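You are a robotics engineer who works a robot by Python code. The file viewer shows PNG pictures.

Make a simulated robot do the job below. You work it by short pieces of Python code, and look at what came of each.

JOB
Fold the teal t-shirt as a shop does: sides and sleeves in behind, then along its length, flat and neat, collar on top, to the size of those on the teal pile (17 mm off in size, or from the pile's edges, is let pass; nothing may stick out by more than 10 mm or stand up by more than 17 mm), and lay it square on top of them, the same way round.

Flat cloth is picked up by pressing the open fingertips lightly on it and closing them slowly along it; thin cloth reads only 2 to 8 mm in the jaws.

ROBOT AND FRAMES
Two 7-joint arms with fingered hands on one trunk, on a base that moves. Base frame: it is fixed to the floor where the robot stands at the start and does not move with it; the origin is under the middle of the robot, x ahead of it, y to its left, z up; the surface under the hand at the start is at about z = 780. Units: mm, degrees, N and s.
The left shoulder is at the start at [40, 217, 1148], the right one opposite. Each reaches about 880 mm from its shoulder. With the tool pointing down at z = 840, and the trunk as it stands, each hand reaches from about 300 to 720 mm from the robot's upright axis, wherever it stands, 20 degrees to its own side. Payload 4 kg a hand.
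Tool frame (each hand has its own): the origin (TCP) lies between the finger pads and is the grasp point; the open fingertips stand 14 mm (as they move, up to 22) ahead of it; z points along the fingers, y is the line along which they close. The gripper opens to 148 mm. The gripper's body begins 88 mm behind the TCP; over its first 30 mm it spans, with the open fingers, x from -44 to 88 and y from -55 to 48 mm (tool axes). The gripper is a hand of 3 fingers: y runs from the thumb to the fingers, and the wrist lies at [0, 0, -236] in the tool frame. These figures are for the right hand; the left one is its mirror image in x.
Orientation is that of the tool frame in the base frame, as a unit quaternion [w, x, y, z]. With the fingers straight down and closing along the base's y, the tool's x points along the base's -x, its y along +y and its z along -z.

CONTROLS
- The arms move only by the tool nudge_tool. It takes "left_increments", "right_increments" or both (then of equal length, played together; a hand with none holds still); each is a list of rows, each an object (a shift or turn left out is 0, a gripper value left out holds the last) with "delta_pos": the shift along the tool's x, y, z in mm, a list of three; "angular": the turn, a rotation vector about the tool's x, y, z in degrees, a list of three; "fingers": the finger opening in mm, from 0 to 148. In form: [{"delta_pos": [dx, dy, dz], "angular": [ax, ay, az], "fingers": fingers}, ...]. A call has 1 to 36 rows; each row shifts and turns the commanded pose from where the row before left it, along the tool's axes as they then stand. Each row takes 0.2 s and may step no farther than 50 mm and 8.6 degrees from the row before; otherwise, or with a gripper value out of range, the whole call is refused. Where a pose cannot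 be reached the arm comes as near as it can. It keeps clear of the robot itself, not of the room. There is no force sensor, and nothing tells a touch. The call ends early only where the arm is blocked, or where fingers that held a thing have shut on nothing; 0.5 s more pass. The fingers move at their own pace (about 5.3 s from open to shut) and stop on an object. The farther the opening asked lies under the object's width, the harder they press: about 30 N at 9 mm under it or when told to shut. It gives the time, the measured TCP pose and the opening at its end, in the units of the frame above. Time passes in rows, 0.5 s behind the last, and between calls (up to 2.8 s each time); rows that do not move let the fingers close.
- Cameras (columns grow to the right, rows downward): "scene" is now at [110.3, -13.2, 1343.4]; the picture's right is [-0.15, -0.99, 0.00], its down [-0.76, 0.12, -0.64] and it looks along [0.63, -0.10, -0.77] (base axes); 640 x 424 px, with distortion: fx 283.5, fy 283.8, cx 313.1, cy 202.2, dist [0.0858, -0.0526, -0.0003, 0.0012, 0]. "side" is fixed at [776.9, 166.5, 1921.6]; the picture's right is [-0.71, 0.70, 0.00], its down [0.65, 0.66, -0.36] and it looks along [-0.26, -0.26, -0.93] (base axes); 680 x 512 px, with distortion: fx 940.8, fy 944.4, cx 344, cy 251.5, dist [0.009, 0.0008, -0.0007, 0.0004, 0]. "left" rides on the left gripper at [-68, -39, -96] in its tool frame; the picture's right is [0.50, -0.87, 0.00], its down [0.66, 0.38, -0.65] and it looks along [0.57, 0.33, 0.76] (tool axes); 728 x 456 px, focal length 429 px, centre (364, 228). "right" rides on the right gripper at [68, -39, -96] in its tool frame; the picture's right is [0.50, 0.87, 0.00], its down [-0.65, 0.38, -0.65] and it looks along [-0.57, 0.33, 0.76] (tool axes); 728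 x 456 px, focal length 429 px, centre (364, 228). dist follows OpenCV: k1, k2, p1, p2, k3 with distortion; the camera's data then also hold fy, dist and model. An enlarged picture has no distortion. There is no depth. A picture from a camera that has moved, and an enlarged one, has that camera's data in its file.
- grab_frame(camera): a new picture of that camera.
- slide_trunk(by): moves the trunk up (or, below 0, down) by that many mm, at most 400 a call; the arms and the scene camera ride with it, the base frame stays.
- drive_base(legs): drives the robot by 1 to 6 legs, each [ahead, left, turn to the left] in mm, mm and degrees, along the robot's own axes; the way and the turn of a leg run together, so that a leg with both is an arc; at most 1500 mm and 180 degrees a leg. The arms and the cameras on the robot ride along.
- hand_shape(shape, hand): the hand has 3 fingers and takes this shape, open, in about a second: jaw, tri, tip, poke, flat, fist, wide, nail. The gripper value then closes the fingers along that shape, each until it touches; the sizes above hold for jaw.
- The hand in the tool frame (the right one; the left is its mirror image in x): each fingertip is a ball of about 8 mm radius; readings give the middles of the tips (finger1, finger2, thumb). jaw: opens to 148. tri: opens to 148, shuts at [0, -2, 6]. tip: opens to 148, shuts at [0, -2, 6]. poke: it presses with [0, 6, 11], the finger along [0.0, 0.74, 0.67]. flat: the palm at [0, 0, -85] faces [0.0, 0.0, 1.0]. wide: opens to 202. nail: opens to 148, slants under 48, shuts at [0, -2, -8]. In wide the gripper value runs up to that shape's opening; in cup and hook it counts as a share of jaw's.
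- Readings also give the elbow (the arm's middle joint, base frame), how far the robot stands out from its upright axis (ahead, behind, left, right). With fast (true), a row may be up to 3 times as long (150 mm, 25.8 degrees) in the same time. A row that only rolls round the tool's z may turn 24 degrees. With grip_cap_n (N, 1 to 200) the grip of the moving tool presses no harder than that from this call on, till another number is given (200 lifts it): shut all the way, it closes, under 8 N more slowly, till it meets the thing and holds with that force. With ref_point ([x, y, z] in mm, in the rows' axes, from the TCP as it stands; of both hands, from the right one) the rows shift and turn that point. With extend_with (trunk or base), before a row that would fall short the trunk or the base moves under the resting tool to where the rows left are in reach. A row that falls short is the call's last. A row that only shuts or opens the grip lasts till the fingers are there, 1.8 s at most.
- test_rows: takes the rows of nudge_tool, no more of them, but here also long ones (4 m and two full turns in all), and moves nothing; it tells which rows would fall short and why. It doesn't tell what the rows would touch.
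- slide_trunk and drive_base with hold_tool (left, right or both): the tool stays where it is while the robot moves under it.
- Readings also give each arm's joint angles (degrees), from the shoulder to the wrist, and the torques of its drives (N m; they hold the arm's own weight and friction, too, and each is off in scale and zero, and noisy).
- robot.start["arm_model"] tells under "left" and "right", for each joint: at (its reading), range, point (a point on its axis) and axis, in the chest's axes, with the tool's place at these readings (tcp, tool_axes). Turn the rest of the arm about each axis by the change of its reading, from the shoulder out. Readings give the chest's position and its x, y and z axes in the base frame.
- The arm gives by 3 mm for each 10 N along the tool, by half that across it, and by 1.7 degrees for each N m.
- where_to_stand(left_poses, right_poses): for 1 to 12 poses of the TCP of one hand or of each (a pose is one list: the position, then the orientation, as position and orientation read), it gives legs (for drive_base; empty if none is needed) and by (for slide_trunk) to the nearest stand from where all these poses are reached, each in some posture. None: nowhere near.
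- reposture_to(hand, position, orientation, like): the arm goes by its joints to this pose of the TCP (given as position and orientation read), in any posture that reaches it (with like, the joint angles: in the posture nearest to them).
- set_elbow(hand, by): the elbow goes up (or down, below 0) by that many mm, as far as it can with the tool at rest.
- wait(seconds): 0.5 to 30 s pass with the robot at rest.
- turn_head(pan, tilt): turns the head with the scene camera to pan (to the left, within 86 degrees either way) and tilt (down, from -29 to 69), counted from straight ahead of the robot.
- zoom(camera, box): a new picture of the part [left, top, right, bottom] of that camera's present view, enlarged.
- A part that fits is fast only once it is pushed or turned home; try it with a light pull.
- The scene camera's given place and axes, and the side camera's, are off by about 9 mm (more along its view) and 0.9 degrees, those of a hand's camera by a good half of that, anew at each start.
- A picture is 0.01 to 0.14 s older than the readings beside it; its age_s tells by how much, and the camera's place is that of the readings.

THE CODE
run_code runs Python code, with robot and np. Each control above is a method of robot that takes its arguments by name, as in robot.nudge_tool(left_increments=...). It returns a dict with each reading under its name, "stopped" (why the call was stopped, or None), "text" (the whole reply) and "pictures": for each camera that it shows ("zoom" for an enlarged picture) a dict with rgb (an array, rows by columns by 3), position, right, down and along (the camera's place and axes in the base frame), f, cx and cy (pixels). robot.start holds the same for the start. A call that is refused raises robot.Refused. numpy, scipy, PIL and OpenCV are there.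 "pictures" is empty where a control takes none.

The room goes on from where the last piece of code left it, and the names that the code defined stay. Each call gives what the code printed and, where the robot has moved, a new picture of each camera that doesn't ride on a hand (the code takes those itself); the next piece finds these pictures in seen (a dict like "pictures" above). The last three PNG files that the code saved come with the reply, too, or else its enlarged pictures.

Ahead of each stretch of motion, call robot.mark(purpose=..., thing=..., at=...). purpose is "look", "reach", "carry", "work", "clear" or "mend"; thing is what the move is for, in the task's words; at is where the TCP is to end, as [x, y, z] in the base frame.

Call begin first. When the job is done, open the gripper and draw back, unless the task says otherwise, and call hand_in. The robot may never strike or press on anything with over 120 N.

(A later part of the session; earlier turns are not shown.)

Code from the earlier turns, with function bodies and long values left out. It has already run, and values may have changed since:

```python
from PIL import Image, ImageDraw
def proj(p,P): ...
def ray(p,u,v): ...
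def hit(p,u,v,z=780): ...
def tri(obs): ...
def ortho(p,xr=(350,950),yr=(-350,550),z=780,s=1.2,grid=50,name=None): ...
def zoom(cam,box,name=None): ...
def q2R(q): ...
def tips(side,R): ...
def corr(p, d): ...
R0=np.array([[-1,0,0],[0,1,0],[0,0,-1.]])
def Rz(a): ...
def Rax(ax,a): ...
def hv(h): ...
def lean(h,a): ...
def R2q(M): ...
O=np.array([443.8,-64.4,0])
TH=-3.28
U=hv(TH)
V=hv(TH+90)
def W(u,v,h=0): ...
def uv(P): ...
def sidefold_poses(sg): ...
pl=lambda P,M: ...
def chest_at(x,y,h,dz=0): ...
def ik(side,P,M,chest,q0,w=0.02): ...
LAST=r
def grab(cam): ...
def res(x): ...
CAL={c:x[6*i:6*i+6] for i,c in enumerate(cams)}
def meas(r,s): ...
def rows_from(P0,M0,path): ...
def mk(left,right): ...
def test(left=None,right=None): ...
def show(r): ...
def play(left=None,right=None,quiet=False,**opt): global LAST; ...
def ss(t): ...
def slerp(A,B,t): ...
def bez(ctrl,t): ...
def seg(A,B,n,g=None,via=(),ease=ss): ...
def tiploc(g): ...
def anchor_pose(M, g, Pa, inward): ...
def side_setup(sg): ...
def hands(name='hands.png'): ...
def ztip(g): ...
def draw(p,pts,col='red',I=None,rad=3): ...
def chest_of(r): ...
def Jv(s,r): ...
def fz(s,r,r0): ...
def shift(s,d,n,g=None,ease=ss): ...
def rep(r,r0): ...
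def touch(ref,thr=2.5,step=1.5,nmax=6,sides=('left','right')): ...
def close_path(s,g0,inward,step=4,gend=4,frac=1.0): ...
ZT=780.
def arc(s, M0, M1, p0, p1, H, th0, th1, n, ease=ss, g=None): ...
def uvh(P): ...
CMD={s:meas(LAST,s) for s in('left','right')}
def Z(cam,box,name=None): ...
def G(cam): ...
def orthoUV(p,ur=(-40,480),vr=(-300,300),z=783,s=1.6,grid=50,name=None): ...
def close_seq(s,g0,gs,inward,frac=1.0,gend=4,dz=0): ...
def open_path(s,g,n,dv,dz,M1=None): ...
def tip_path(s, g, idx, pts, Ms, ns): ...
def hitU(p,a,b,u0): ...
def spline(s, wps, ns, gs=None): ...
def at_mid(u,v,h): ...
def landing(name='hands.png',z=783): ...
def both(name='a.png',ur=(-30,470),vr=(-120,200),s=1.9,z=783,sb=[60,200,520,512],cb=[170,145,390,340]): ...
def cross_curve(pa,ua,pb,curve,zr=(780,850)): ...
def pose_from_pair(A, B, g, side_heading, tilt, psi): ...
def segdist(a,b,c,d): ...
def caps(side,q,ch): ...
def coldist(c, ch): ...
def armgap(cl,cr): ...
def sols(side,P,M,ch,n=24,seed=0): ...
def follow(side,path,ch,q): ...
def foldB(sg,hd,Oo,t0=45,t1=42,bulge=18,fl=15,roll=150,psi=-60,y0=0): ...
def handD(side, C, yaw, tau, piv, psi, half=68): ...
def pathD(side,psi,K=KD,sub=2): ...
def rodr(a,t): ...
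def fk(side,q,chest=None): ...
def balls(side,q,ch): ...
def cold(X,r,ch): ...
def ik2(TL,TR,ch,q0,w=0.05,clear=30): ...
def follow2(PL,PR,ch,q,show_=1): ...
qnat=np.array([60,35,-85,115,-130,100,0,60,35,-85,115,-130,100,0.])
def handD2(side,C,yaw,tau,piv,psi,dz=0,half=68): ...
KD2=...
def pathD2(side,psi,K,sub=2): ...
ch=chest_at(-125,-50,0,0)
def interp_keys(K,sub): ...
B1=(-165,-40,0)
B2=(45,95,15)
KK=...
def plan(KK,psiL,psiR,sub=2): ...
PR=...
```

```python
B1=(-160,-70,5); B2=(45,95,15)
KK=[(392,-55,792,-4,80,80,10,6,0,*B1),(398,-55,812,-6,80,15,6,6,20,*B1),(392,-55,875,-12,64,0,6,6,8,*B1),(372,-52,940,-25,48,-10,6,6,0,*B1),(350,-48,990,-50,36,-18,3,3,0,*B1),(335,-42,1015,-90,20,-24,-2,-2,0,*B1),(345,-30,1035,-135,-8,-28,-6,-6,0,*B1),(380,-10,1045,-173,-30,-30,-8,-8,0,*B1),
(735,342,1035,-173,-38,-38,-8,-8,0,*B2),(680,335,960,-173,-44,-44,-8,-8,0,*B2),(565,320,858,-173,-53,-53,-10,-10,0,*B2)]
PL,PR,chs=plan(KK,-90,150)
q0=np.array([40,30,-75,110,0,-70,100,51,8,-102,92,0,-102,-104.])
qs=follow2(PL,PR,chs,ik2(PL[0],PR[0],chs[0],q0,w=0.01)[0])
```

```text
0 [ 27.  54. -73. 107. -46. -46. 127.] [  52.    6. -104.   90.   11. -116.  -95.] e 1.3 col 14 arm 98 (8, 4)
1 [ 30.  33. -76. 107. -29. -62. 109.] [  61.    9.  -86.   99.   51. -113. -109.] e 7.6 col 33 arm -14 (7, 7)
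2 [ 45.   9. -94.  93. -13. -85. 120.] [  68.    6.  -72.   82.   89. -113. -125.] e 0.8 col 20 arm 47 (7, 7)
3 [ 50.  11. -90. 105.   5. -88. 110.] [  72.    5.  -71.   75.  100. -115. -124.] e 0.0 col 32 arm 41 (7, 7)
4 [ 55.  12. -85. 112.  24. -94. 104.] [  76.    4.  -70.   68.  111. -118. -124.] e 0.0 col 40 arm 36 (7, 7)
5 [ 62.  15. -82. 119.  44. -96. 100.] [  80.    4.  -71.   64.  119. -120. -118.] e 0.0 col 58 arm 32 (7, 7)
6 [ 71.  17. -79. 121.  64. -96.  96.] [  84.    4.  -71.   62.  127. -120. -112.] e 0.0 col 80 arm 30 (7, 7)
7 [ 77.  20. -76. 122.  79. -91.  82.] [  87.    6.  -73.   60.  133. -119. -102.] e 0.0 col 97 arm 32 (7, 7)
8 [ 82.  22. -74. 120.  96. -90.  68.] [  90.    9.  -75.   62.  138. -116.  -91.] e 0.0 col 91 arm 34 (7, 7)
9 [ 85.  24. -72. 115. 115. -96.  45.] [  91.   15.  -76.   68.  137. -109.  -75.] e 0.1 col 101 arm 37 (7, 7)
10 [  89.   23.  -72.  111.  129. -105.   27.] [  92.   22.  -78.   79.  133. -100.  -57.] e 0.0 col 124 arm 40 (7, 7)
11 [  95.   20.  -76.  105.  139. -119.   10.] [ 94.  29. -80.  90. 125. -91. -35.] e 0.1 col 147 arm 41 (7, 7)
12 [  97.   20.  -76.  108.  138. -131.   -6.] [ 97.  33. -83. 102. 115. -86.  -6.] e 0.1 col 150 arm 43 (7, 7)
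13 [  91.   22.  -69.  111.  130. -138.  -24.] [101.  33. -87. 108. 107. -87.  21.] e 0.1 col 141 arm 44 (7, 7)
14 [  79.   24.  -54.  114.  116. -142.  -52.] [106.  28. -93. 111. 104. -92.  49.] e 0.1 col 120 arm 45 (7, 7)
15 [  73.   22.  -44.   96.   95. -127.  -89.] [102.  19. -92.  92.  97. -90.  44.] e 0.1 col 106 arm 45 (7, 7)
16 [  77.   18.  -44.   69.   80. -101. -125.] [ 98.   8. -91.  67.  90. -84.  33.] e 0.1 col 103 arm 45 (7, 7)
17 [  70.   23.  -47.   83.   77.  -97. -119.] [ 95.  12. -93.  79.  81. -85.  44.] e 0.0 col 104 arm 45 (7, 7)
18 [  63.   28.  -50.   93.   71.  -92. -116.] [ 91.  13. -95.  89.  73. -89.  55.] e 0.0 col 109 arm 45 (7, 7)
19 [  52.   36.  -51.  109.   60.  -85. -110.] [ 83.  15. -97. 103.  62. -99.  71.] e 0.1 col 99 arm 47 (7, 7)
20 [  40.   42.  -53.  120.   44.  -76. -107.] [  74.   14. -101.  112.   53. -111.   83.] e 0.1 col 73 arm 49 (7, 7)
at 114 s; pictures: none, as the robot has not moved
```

```python
def setframe(o,th):
    global O,TH,U,V
    O=np.array([o[0],o[1],0.]); TH=th; U=hv(th); V=hv(th+90)
setframe((424.7,-56.3),-8.78)
def Mside(sg,hd,tilt,psi,yaw=0):
    ps=psi if sg>0 else -180-psi
    return Rz(sg*yaw)@lean(hd-sg*90,tilt)@Rz(hd+ps)@R0
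GH=64
def low_tip_pose(M,g,P):
    T=tiploc(g)@M.T; return (P-T[T[:,2].argmin()],M)
hov={sg:low_tip_pose(Mside(sg,TH,42,-60,8),GH,W(112,sg*74+(1 if sg>0 else -1),55)) for sg in(1,-1)}
def rollpath(s,B,n,via,g,psi0,psi1,sg,tilt1,yaw1):
    # goes to B while rolling the long way round if need be
    A=CMD[s]; out=[]; Mend=B[1]; M0n=Mside(sg,TH,0,psi0,0); E=A[1]@M0n.T
    for i in range(1,n+1):
        t=ss(i/n)*.5+.5*i/n
        M=slerp(E,np.eye(3),t)@Mside(sg,TH,tilt1*t,psi0+(psi1-psi0)*t,yaw1*t)
        out.append((bez([A[0],*via,B[0]],ss(i/n)),M,g))
    return out
Lp=rollpath('left',hov[1],24,[],GH,60,-60,1,42,8); Rp=rollpath('right',hov[-1],24,[],GH,85,-60,-1,42,8)
for sg in(1,-1): P,M=hov[sg]; print(P.round(0),[uvh(P+M@t).round(0) for t in tiploc(GH)],'wrist',(P-236*M[:,2]).round(0))
t=test(Lp,Rp)
q=np.r_[LAST['left_joint angles'],LAST['right_joint angles']]
_=follow2(Lp[3::4],Rp[3::4],chest_of(LAST),q)
```

```text
[546. -25. 866.] [array([112.,  75.,  55.]), array([153.,  36.,  95.]), array([84., 26., 95.])] wrist [ 549.  133. 1041.]
[ 531. -123.  866.] [array([153., -36.,  95.]), array([112., -75.,  55.]), array([ 84., -26.,  95.])] wrist [ 486. -274. 1041.]
left_increments 24 max step 8.5 6.3
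right_increments 24 max step 10.8 7.3
every row is in reach
left fingertips at the last pose, as now bent (base frame): [[572.0, -41.0, 871.0], [547.0, -7.0, 841.0], [520.0, -40.0, 871.0]]
right fingertips at the last pose, as now bent (base frame): [[567.0, -115.0, 872.0], [524.0, -146.0, 835.0], [505.0, -96.0, 873.0]]
0 [  93.   45.  -97.  131. -120.   96.    9.] [  91.   37.  -94.  100. -118.   92.   19.] e 0.0 col 100 arm 245 (7, 7)
1 [  90.   46.  -95.  129. -117.   87.  -10.] [  88.   40.  -93.  107. -116.   84.    1.] e 0.0 col 103 arm 204 (7, 7)
2 [  86.   46.  -94.  127. -115.   77.  -32.] [  85.   44.  -92.  115. -115.   75.  -19.] e 0.0 col 109 arm 152 (7, 7)
3 [  81.   46.  -93.  125. -113.   67.  -55.] [  81.   46.  -93.  122. -117.   64.  -38.] e 0.0 col 117 arm 101 (7, 7)
4 [  77.   46.  -92.  123. -111.   57.  -75.] [  78.   48.  -94.  128. -122.   55.  -53.] e 0.0 col 113 arm 66 (8, 8)
5 [  74.   46.  -92.  122. -109.   51.  -90.] [  76.   50.  -96.  130. -125.   48.  -65.] e 0.0 col 101 arm 58 (7, 7)
at 114 s; pictures: scene, side
```

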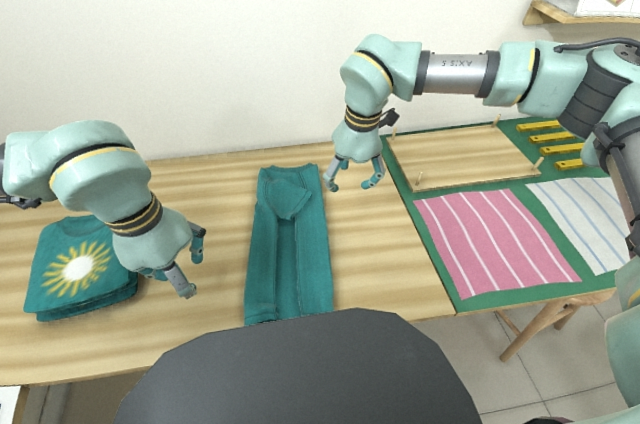

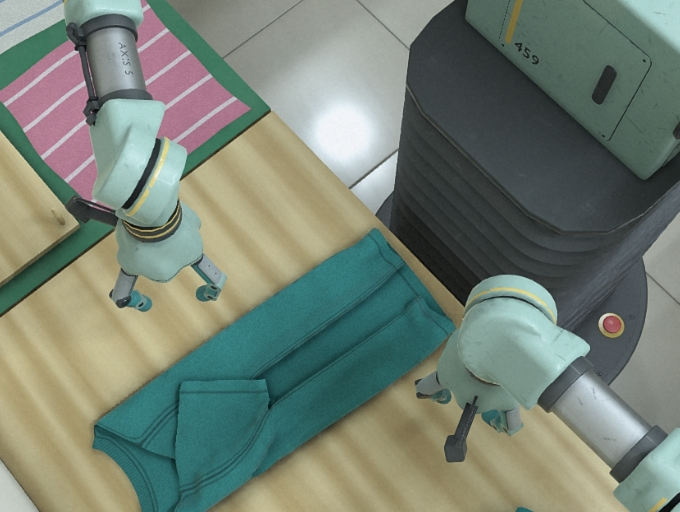

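```python
robot.mark(purpose='reach',thing='hem end of the folded strip',at=[float(t) for t in hov[-1][0]])
r=play(Lp,Rp); print(r['left_joint angles'],r['right_joint angles'])
r=robot.drive_base(legs=[[-165,0,0]],hold_tool='both'); LAST=r; print(r['text']); show(r)
HL,HR=hands(); both(vr=(-150,150),ur=(-70,460),s=1.7,sb=[60,200,520,512],cb=[200,100,420,290])
```

```text
left [546.8 -25.4 864.9] err [ 0.3 -0.  -0.9] [ 0.1  0.2 -0. ] gap 62.5 tipz [np.float64(873.7), np.float64(833.8), np.float64(873.7)] tq [13.46, 0.76, 7.84, 0.38, 0.08, -0.45, 0.16]
right [ 531.1 -122.8  865.1] err [-0.4 -0.3 -0.7] [-0.2 -0.1 -0.2] gap 63.3 tipz [np.float64(873.6), np.float64(833.8), np.float64(874.2)] tq [10.86, 0.37, 6.58, 1.2, -0.03, -0.49, 0.01]
t 120.0 stopped None
[78.5, 46.5, -96.5, 122.7, -107.3, 47.5, -87.3] [79.5, 49.9, -100.1, 131.4, -127.2, 46.2, -60.9]
time: 123.9
left_position: [549.4, -26.4, 864.9]
left_orientation: [0.175, 0.472, 0.806, -0.313]
left_finger_gap: 62.5
left_shape: jaw
left_fingertips: [[-35.0, 20.3, 6.1], [34.2, 20.2, 6.1], [-0.5, -39.3, 6.4]]
left_joint angles: [78.8, 32.7, -90.2, 81.7, -83.1, 60.3, -127.1]
left_joint torques: [18.58, 0.41, 8.13, 0.02, 0.27, -0.28, 0.17]
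left_elbow: [357.0, 333.0, 1085.0]
right_position: [533.6, -122.7, 863.7]
right_orientation: [-0.279, 0.869, 0.343, 0.223]
right_finger_gap: 63.3
right_shape: jaw
right_fingertips: [[33.5, 19.8, 5.8], [-34.2, 20.3, 6.4], [0.0, -40.2, 5.7]]
right_joint angles: [81.8, 38.2, -96.6, 93.6, -89.5, 46.8, -103.0]
right_joint torques: [16.26, 0.97, 7.63, 0.66, 0.25, -0.39, 0.02]
right_elbow: [295.0, -472.0, 1101.0]
trunk travel left (down, up): [-319.0, 187.0]
robot x, y, heading: [-23.6, -36.0, -3.4]
stands out: [640.0, 280.0, 460.0, 490.0]
chest position: [-15.8, -34.7, 1147.2]
chest axes: [[0.9983, -0.0583, -0.0055], [0.0583, 0.9983, 0.0001], [0.0055, -0.0004, 1.0]]
head pan, tilt: [-8.6, 50.1]
left [549.4 -26.4 864.9] err [ 2.9 -1.  -0.9] [-0.   0.3 -0. ] gap 62.5 tipz [np.float64(873.7), np.float64(833.8), np.float64(873.8)] tq [18.58, 0.41, 8.13, 0.02, 0.27, -0.28, 0.17]
right [ 533.6 -122.7  863.7] err [ 2.1 -0.2 -2.1] [-0.2 -0.1 -0.2] gap 63.3 tipz [np.float64(872.2), np.float64(832.4), np.float64(872.8)] tq [16.26, 0.97, 7.63, 0.66, 0.25, -0.39, 0.02]
t 123.9 stopped None
at 124 s; pictures: scene, side, hands.png, a.png
```

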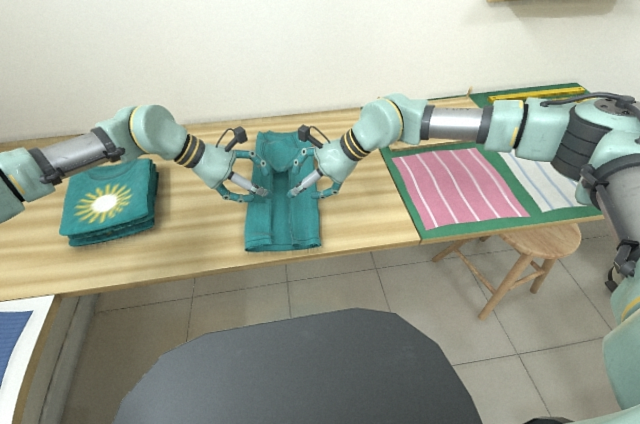

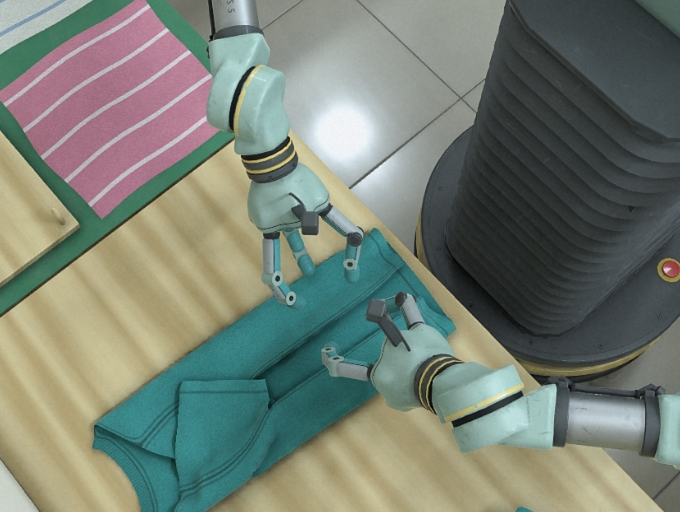

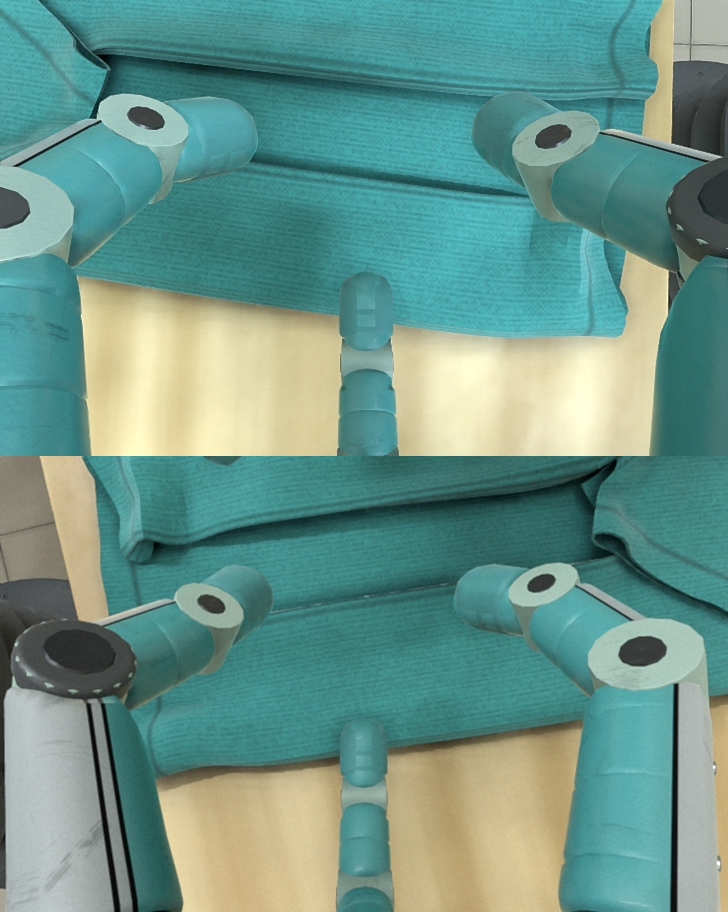

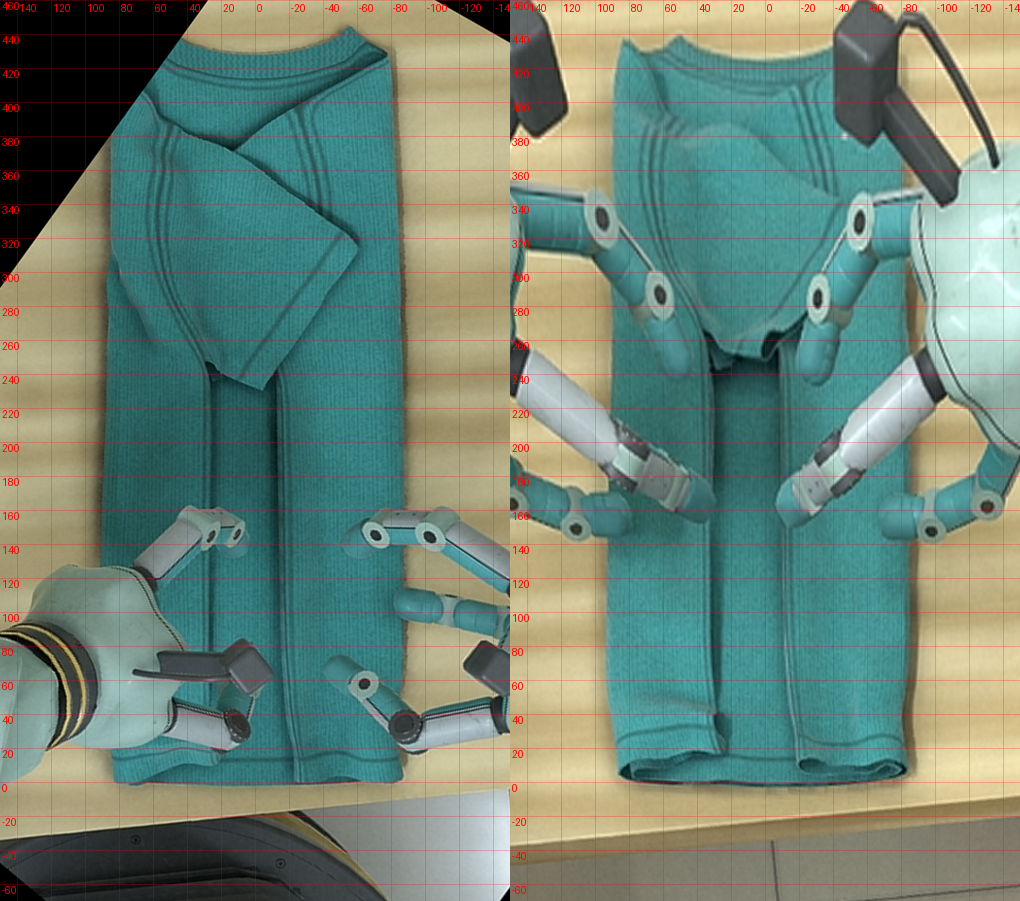

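```python
setframe((W(0,4.5))[:2],TH)
CMD={s:meas(LAST,s) for s in('left','right')}
MH={sg:Mside(sg,TH,42,-60,8) for sg in(1,-1)}
def tipto(sg,u,v,h,g=GH,M=None): return low_tip_pose(MH[sg] if M is None else M,g,W(u,sg*v,h))
robot.mark(purpose='work',thing='draw the hem over the table edge',at=[float(t) for t in tipto(-1,55,76,13)[0]])
REF=play(seg(CMD['left'],tipto(1,114,76,22),4),seg(CMD['right'],tipto(-1,114,76,22),4)); 
r=play(seg(CMD['left'],tipto(1,114,76,12),2),seg(CMD['right'],tipto(-1,114,76,12),2),quiet=True); rep(r,REF)
r=play(seg(CMD['left'],tipto(1,84,76,12),5),seg(CMD['right'],tipto(-1,88,76,12),5),quiet=True); rep(r,REF)
HL,HR=hands(); both(vr=(-150,150),ur=(-90,440),s=1.7,sb=[60,200,520,512],cb=[200,100,420,290])
```

```text
left [548.5 -19.8 833.2] err [-0.8  0.5  0.4] [ 0.1  0.2 -0. ] gap 62.5 tipz [np.float64(842.0), np.float64(802.1), np.float64(842.0)] tq [17.32, 0.33, 8.03, -0.43, 0.37, -0.22, 0.09]
right [ 533.4 -119.5  833.2] err [-0.6 -0.1  0.4] [-0.2 -0.1 -0.2] gap 63.3 tipz [np.float64(841.7), np.float64(801.9), np.float64(842.3)] tq [15.82, 0.18, 7.54, 0.41, 0.38, -0.36, -0.04]
t 125.2 stopped None
left cmdz 822.8 z 823.6 tips [832.4, 792.9, 832.4] gap 62.2 Fz 0.2 | right cmdz 822.8 z 823.7 tips [832.2, 792.4, 832.8] gap 63.3 Fz 1.2
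left cmdz 822.8 z 822.9 tips [831.7, 792.2, 831.6] gap 62.5 Fz 1.4 | right cmdz 822.8 z 823.6 tips [832.2, 792.0, 832.6] gap 63.3 Fz 1.6
at 128 s; pictures: scene, side, hands.png, a.png
```

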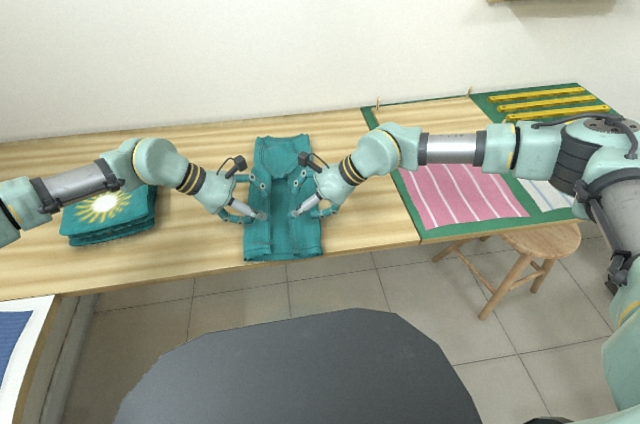

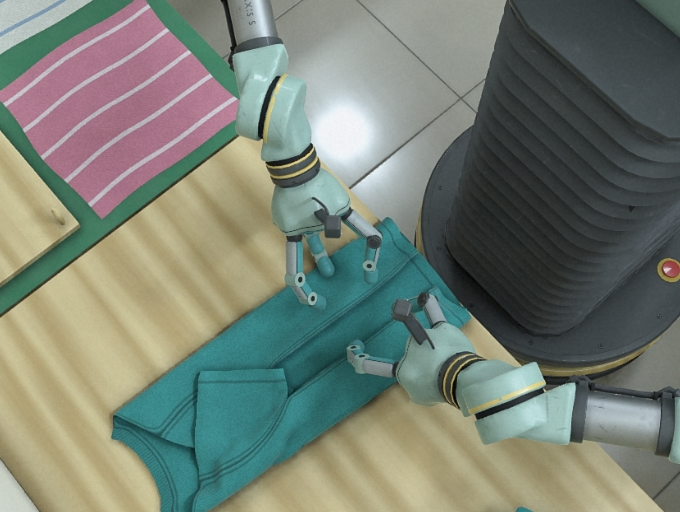

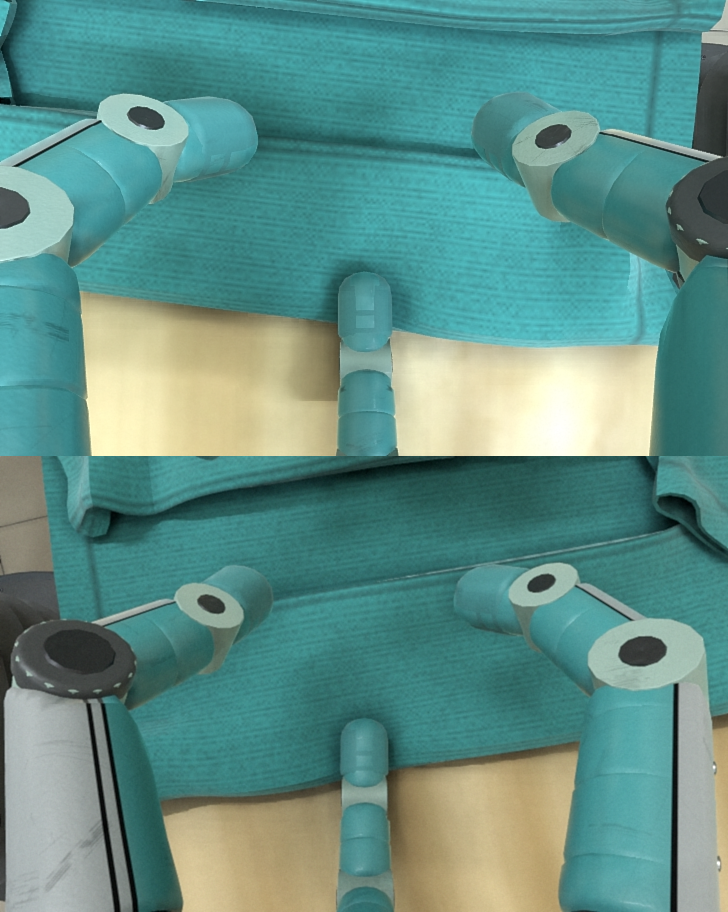

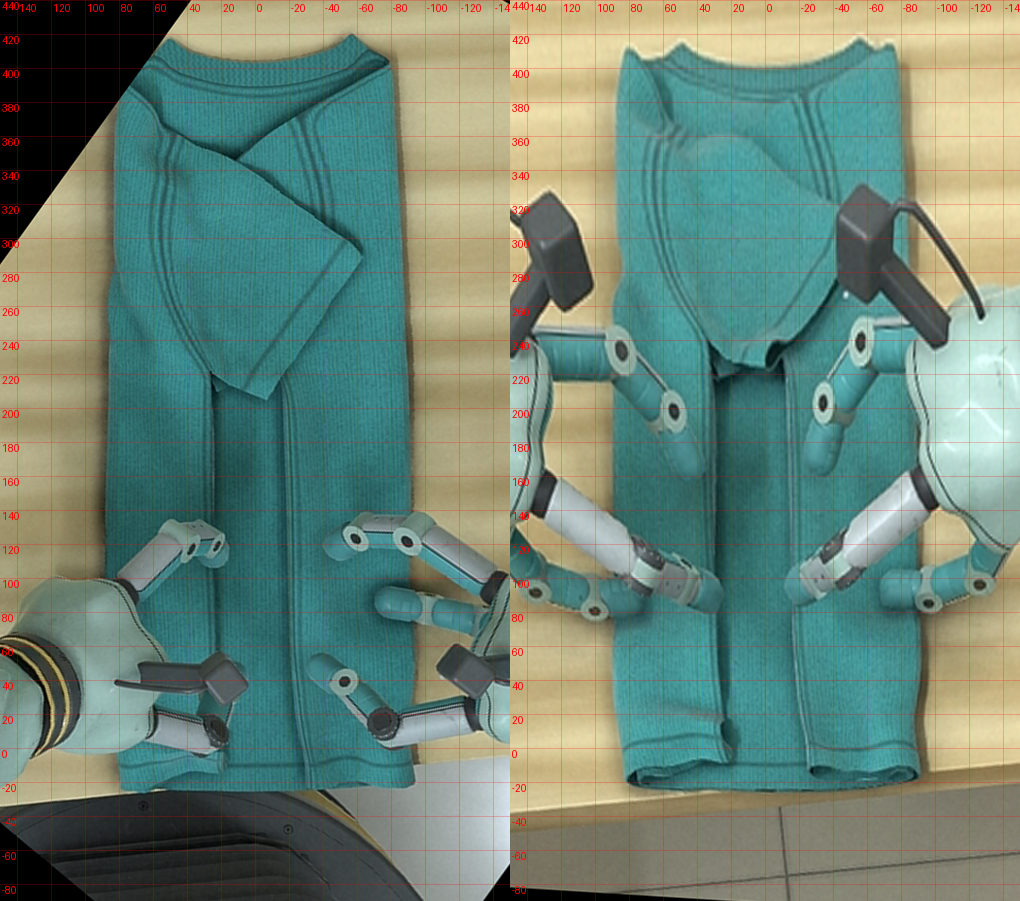

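```python
Lp=spline('left',[tipto(1,43,73,12),tipto(1,42,80,30)],[7,3]); Rp=spline('right',[tipto(-1,53,79,12),tipto(-1,52,86,30)],[7,3])
r=play(Lp,Rp)
HL,HR=hands(); both(vr=(-150,150),ur=(-110,420),s=1.7,sb=[60,170,540,512],cb=[200,100,420,290]); zhm=Z('scene',[225,225,345,300],'b.png')
```

```text
left [478.1  -5.2 841.1] err [-0.7  0.1  0.3] [0.1 0.3 0.1] gap 62.9 tipz [np.float64(849.9), np.float64(809.7), np.float64(849.9)] tq [16.04, 1.26, 8.76, 0.08, 0.34, -0.22, 0.08]
right [ 470.5 -119.8  841.1] err [-0.7 -0.   0.3] [-0.2 -0.2 -0.2] gap 63.3 tipz [np.float64(849.7), np.float64(809.5), np.float64(850.1)] tq [14.57, 1.07, 7.62, 1.14, 0.34, -0.41, -0.06]
t 130.7 stopped None
at 131 s; pictures: scene, side, hands.png, a.png, b.png
```

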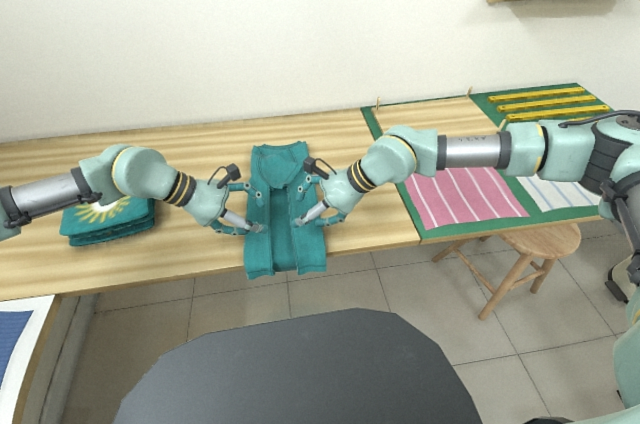

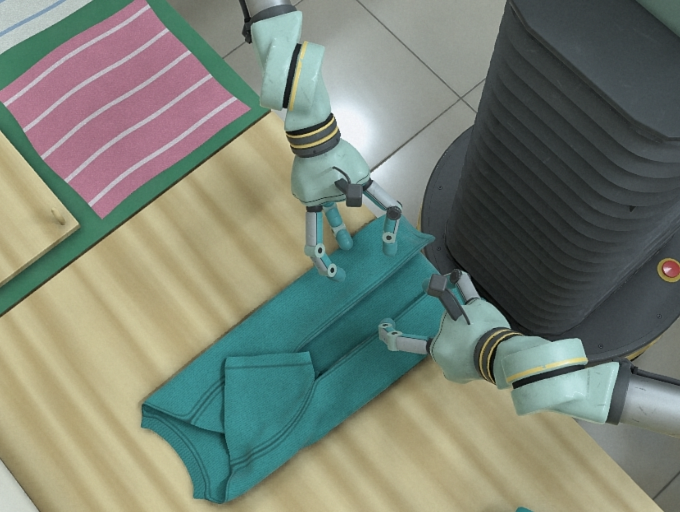

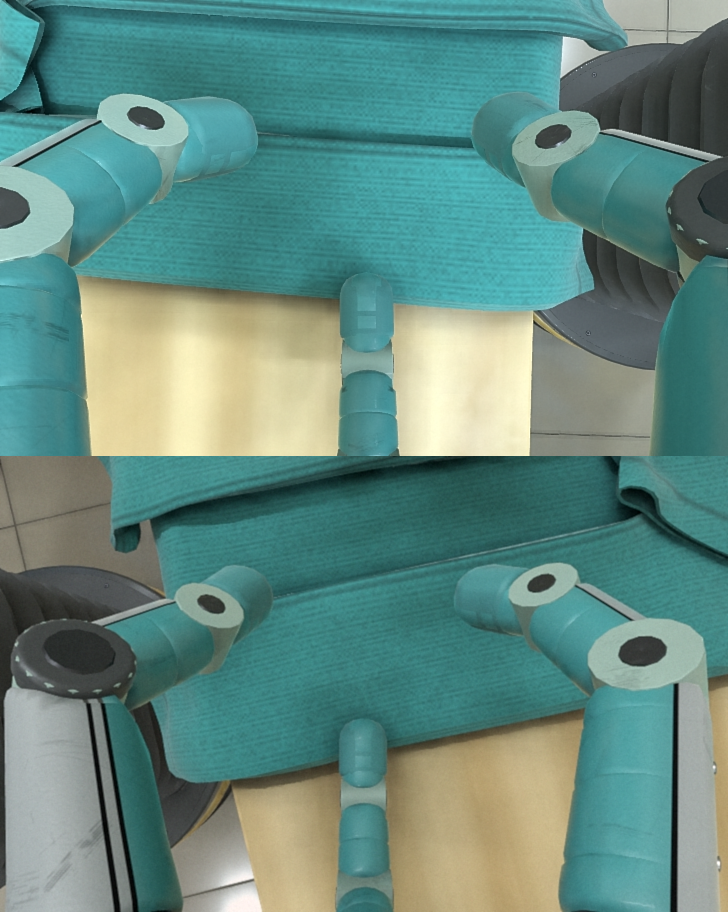

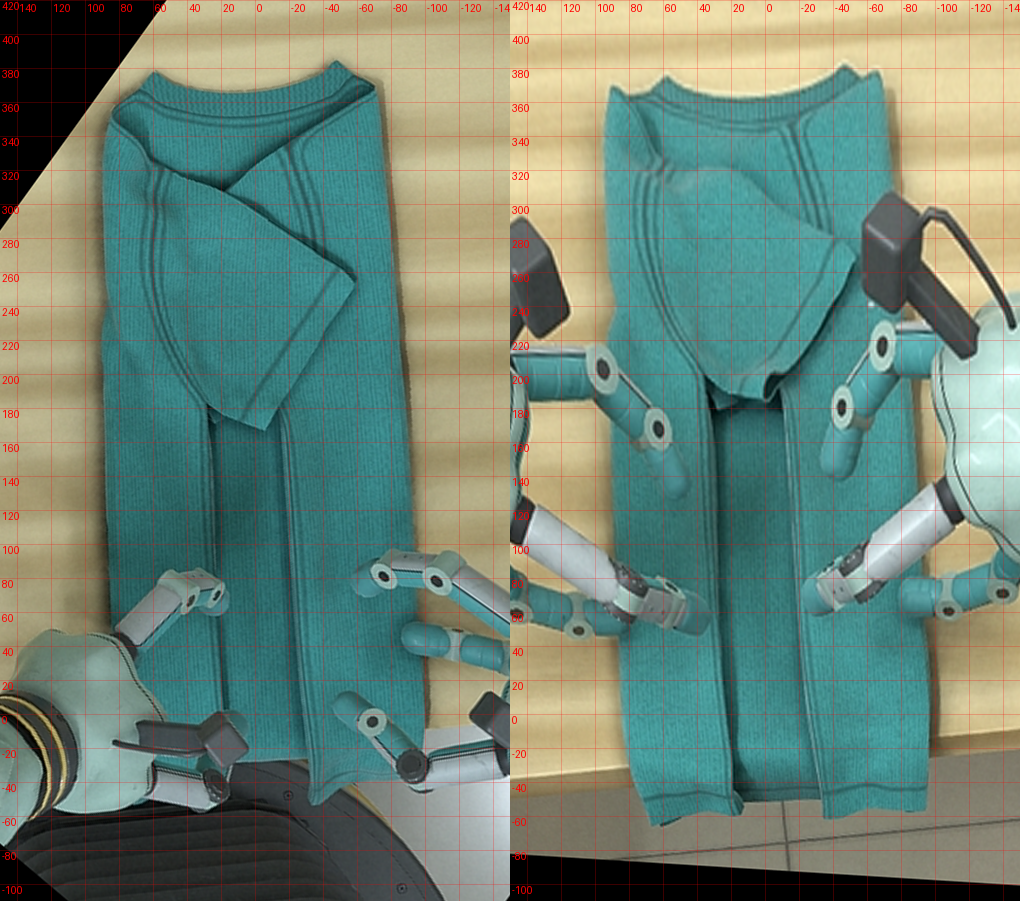

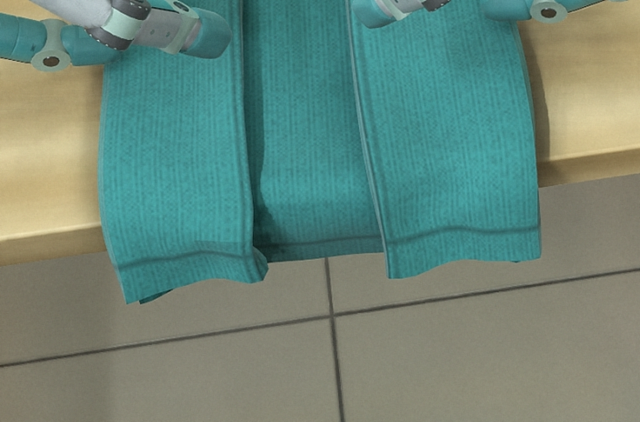

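```python
a,b=hands('hands.png')
s1=Z('scene',[200,230,440,424],'sc.png')
s2=Z('side',[200,230,520,512],'sd.png')
print(KK)
```

```text
[(392, -55, 792, -4, 80, 80, 10, 6, 0, -160, -70, 5), (398, -55, 812, -6, 80, 15, 6, 6, 20, -160, -70, 5), (392, -55, 875, -12, 64, 0, 6, 6, 8, -160, -70, 5), (372, -52, 940, -25, 48, -10, 6, 6, 0, -160, -70, 5), (350, -48, 990, -50, 36, -18, 3, 3, 0, -160, -70, 5), (335, -42, 1015, -90, 20, -24, -2, -2, 0, -160, -70, 5), (345, -30, 1035, -135, -8, -28, -6, -6, 0, -160, -70, 5), (380, -10, 1045, -173, -30, -30, -8, -8, 0, -160, -70, 5), (735, 342, 1035, -173, -38, -38, -8, -8, 0, 45, 95, 15), (680, 335, 960, -173, -44, -44, -8, -8, 0, 45, 95, 15), (565, 320, 858, -173, -53, -53, -10, -10, 0, 45, 95, 15)]
at 131 s; pictures: hands.png, sc.png, sd.png
```

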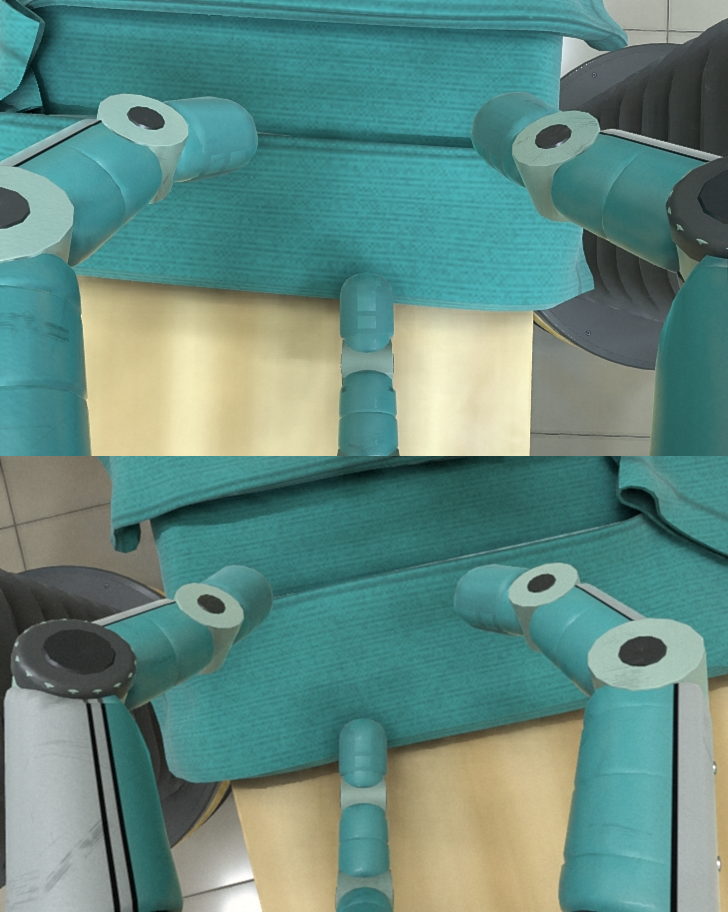

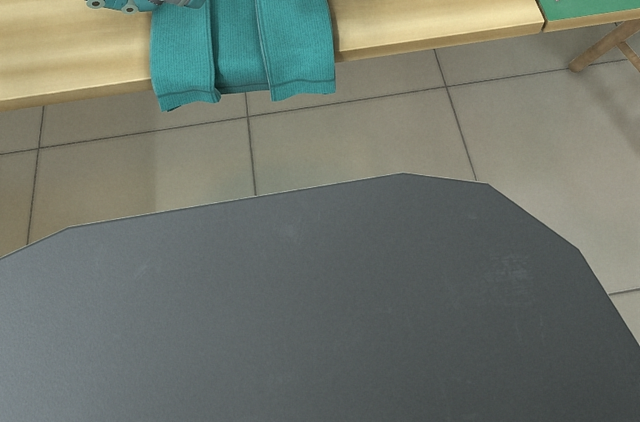

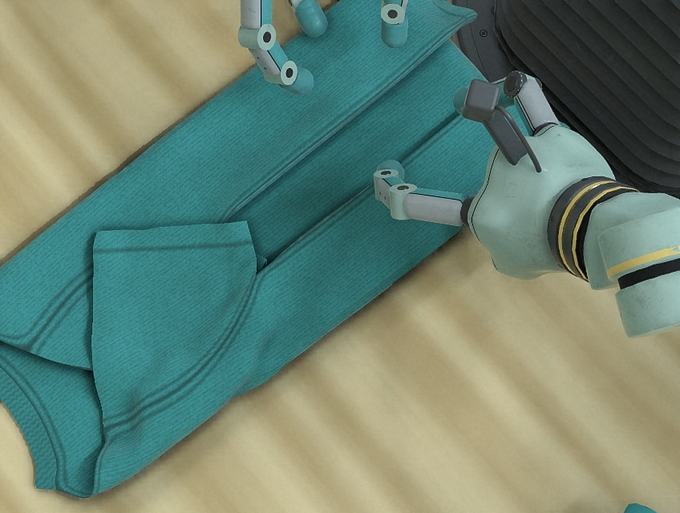

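```python
sc=G('scene'); sd=G('side')
Image.fromarray(np.vstack([np.pad(sc['rgb'],((0,0),(0,40),(0,0))),sd['rgb']])).save('full.png')
s1=Z('scene',[245,215,345,281],'sc.png')
zl=Z('left',[480,0,728,360]); zr=Z('right',[60,0,300,360])
print(zl['rgb'].shape,zr['rgb'].shape)
Image.fromarray(np.vstack([zl['rgb'],zr['rgb']])).save('hz.png')
```

```text
(456, 728, 3) (456, 728, 3)
at 131 s; pictures: full.png, sc.png, hz.png
```

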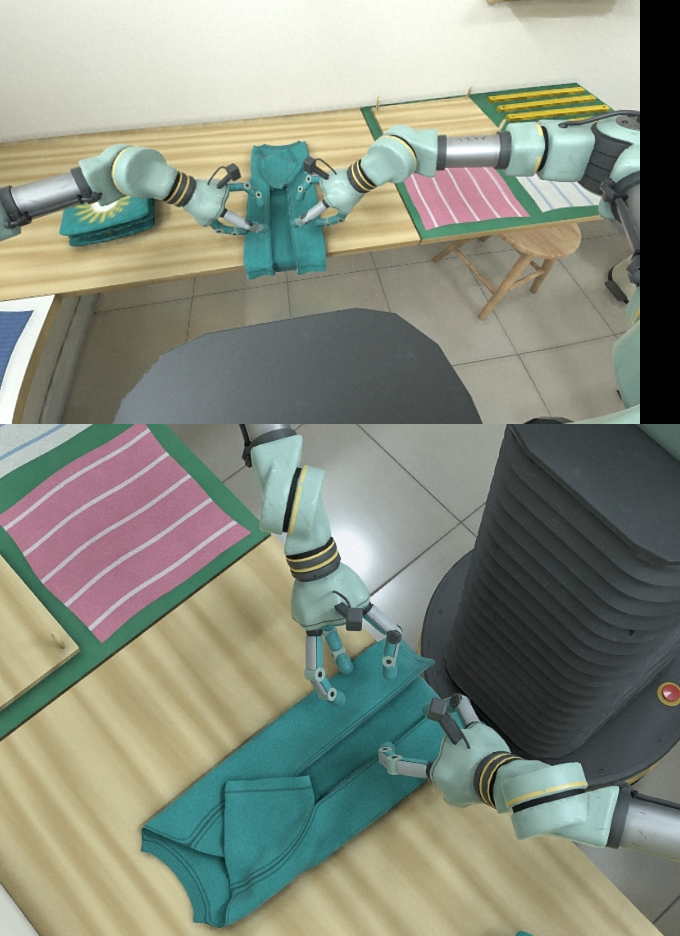

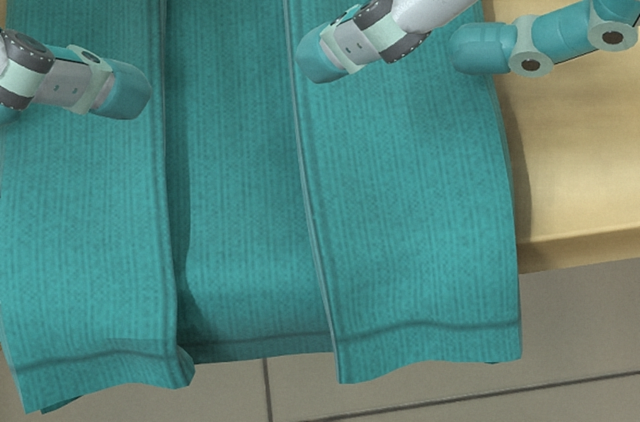

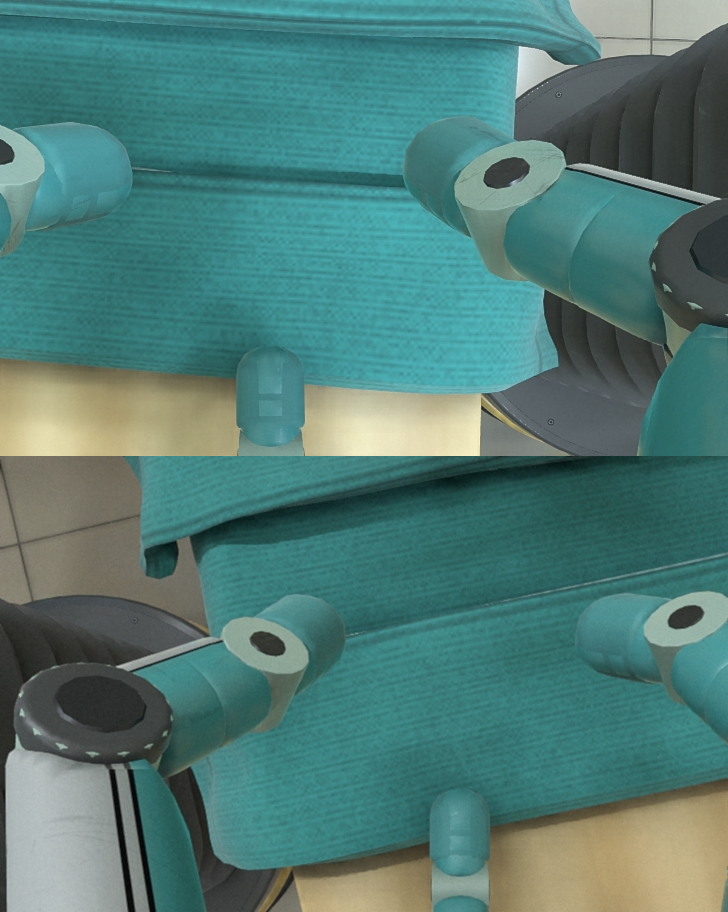

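```python
s1=Z('scene',[235,235,335,301],'sc.png')
zl=Z('left',[480,200,680,330],'zl.png'); zr=Z('right',[110,220,310,345],'zr.png')
zl0=Z('left',[480,0,728,360]); zr0=Z('right',[60,0,300,360]); s0=Z('scene',[245,215,345,281])
def uvh3(X): return np.r_[uv(X),X[2]-ZT].round(1)
for nm,obs in dict(Rin=[(s0,340,383),(zl0,600,55),(s2,476,15)],Lout=[(s0,25,413),(zl0,556,365)],Rout=[(s0,521,358),(zr0,215,399)],Lin=[(s0,185,385),(zr0,165,120)]).items():
    X,e=tri(obs); print(nm,X.round(1),uvh3(X),np.round(e,1))
```

```text
Rin [363.6 -79.1 776.8] [-56.9 -36.3  -3.2] [2.5 3.7 3.1]
Lout [376.2  25.4 771.1] [-60.4  68.9  -8.9] [0.5 0.5]
Rout [ 367.7 -138.5  755.8] [-43.8 -94.4 -24.2] [1.9 1.9]
Lin [381.4 -26.8 757.1] [-47.3  18.1 -22.9] [0.9 0.9]
at 131 s; pictures: sc.png, zl.png, zr.png
```

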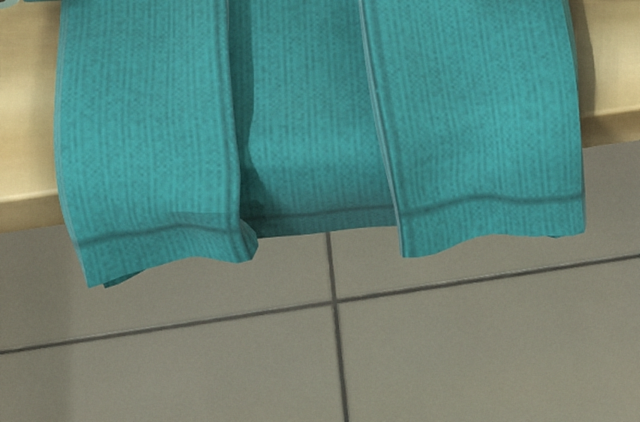

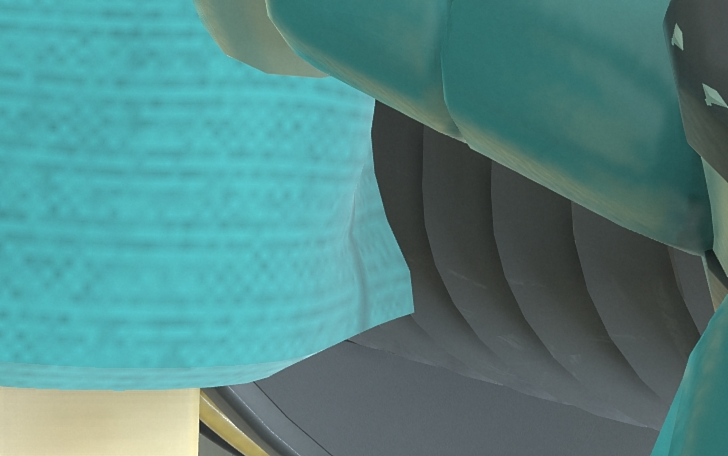

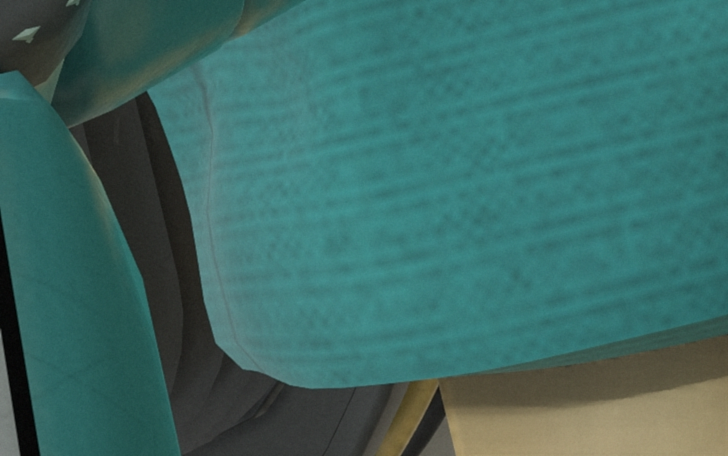

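```python
def edge_u(v): return -26+(88-v)*16/168
for nm,px in dict(mid1=(270,236),mid2=(390,229),Llow=(106,288),Llow2=(140,275),Rlow=(558,238),Ltop=(88,287),Rtop=(583,232),Lmid=(190,257),Rmid=(480,238)).items():
    print(nm,[(h,round(float(edge_u(uv(hit(s1,*px,780+h))[1])-uv(hit(s1,*px,780+h))[0])),round(float(uv(hit(s1,*px,780+h))[1]))) for h in (0,-10,-20,-30,-40)])
print('roll outlines scene')
for px in [(56,150),(57,190),(65,228),(77,255),(88,287),(570,20),(579,90),(582,150),(584,200),(583,232)]:
    print(px,[uv(hit(s1,*px,780+h)).round(0) for h in (10,0,-10,-20)])
print('left cam')
for px in [(0,386),(200,388),(265,380),(345,342),(412,313),(410,270),(375,170),(375,100)]:
    print(px,[uv(hit(zl,*px,780+h)).round(0) for h in (10,0,-10,-20)])
print('table edge L',uv(hit(zl,198,400,780)),uv(hit(zl,196,450,780)))
print('right cam')
for px in [(727,315),(440,378),(320,388),(245,370),(215,340),(190,200),(148,92)]:
    print(px,[uv(hit(zr,*px,780+h)).round(0) for h in (10,0,-10,-20)])
print('table edge R',uv(hit(zr,441,385,780)),uv(hit(zr,456,452,780)))
print(CAL.keys(), zl['position'],zr['position'])
```

```text
mid1 [(0, 32, 9), (-10, 27, 10), (-20, 22, 11), (-30, 17, 13), (-40, 12, 14)]
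mid2 [(0, 36, -31), (-10, 31, -30), (-20, 26, -30), (-30, 21, -29), (-40, 16, -29)]
Llow [(0, 42, 61), (-10, 37, 64), (-20, 32, 66), (-30, 27, 68), (-40, 22, 70)]
Llow2 [(0, 39, 51), (-10, 34, 53), (-20, 29, 55), (-30, 24, 57), (-40, 19, 59)]
Rlow [(0, 48, -86), (-10, 43, -86), (-20, 38, -87), (-30, 33, -87), (-40, 28, -88)]
Ltop [(0, 41, 67), (-10, 36, 70), (-20, 31, 72), (-30, 26, 74), (-40, 21, 77)]
Rtop [(0, 47, -94), (-10, 42, -95), (-20, 37, -95), (-30, 32, -96), (-40, 28, -97)]
Lmid [(0, 35, 35), (-10, 30, 37), (-20, 25, 38), (-30, 20, 40), (-40, 15, 42)]
Rmid [(0, 44, -60), (-10, 39, -60), (-20, 34, -60), (-30, 29, -60), (-40, 24, -60)]
roll outlines scene
(56, 150) [array([-20.,  80.]), array([-14.,  83.]), array([-8., 85.]), array([-3., 88.])]
(57, 190) [array([-35.,  78.]), array([-29.,  81.]), array([-24.,  83.]), array([-18.,  86.])]
(65, 228) [array([-48.,  74.]), array([-43.,  77.]), array([-38.,  79.]), array([-33.,  82.])]
(77, 255) [array([-58.,  70.]), array([-53.,  72.]), array([-48.,  74.]), array([-43.,  77.])]
(88, 287) [array([-69.,  65.]), array([-65.,  67.]), array([-60.,  70.]), array([-55.,  72.])]
(570, 20) [array([ 20., -96.]), array([ 27., -96.]), array([ 33., -97.]), array([ 40., -98.])]
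(579, 90) [array([ -8., -97.]), array([ -2., -97.]), array([  4., -98.]), array([ 10., -99.])]
(582, 150) [array([-31., -96.]), array([-25., -96.]), array([-20., -97.]), array([-15., -98.])]
(584, 200) [array([-49., -95.]), array([-44., -95.]), array([-39., -96.]), array([-34., -97.])]
(583, 232) [array([-60., -94.]), array([-56., -94.]), array([-51., -95.]), array([-46., -95.])]
left cam
(0, 386) [array([-5., 83.]), array([-7., 84.]), array([-10.,  85.]), array([-13.,  87.])]
(200, 388) [array([-27.,  80.]), array([-32.,  81.]), array([-36.,  82.]), array([-40.,  83.])]
(265, 380) [array([-35.,  78.]), array([-39.,  79.]), array([-44.,  80.]), array([-49.,  81.])]
(345, 342) [array([-43.,  72.]), array([-48.,  73.]), array([-54.,  74.]), array([-59.,  74.])]
(412, 313) [array([-51.,  68.]), array([-56.,  68.]), array([-62.,  69.]), array([-67.,  69.])]
(410, 270) [array([-50.,  63.]), array([-55.,  63.]), array([-61.,  63.]), array([-66.,  64.])]
(375, 170) [array([-44.,  52.]), array([-49.,  52.]), array([-55.,  51.]), array([-60.,  51.])]
(375, 100) [array([-43.,  44.]), array([-48.,  43.]), array([-53.,  42.]), array([-58.,  41.])]
table edge L [-31.59239307  82.34927636] [-32.13868952  88.38626676]
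right cam
(727, 315) [array([ 29., -93.]), array([ 28., -95.]), array([ 26., -96.]), array([ 25., -98.])]
(440, 378) [array([ -4., -96.]), array([ -7., -97.]), array([-10., -99.]), array([ -14., -100.])]
(320, 388) [array([-17., -95.]), array([-21., -96.]), array([-25., -98.]), array([-29., -99.])]
(245, 370) [array([-25., -92.]), array([-30., -93.]), array([-34., -94.]), array([-39., -96.])]
(215, 340) [array([-28., -88.]), array([-33., -89.]), array([-38., -90.]), array([-42., -91.])]
(190, 200) [array([-29., -72.]), array([-34., -72.]), array([-38., -72.]), array([-43., -72.])]
(148, 92) [array([-32., -59.]), array([-37., -58.]), array([-41., -58.]), array([-46., -57.])]
table edge R [ -7.04917072 -98.1484478 ] [  -6.40547089 -106.29720105]
dict_keys(['scene', 'side', 'right', 'left']) [479.0894  -0.04   963.4004] [ 468.47536 -126.66387  967.69587]
at 131 s; pictures: none, as the robot has not moved
```

```python
a=orthoUV(Z('scene',[130,200,430,330]),ur=(-90,60),vr=(-250,300),s=2.2,grid=20,z=780)
b=orthoUV(Z('side',[250,100,560,480]),ur=(-90,60),vr=(-250,300),s=2.2,grid=20,z=780)
Image.fromarray(np.vstack([np.array(a),np.array(b)])).save('a.png')
```

```text
at 131 s; pictures: a.png
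```

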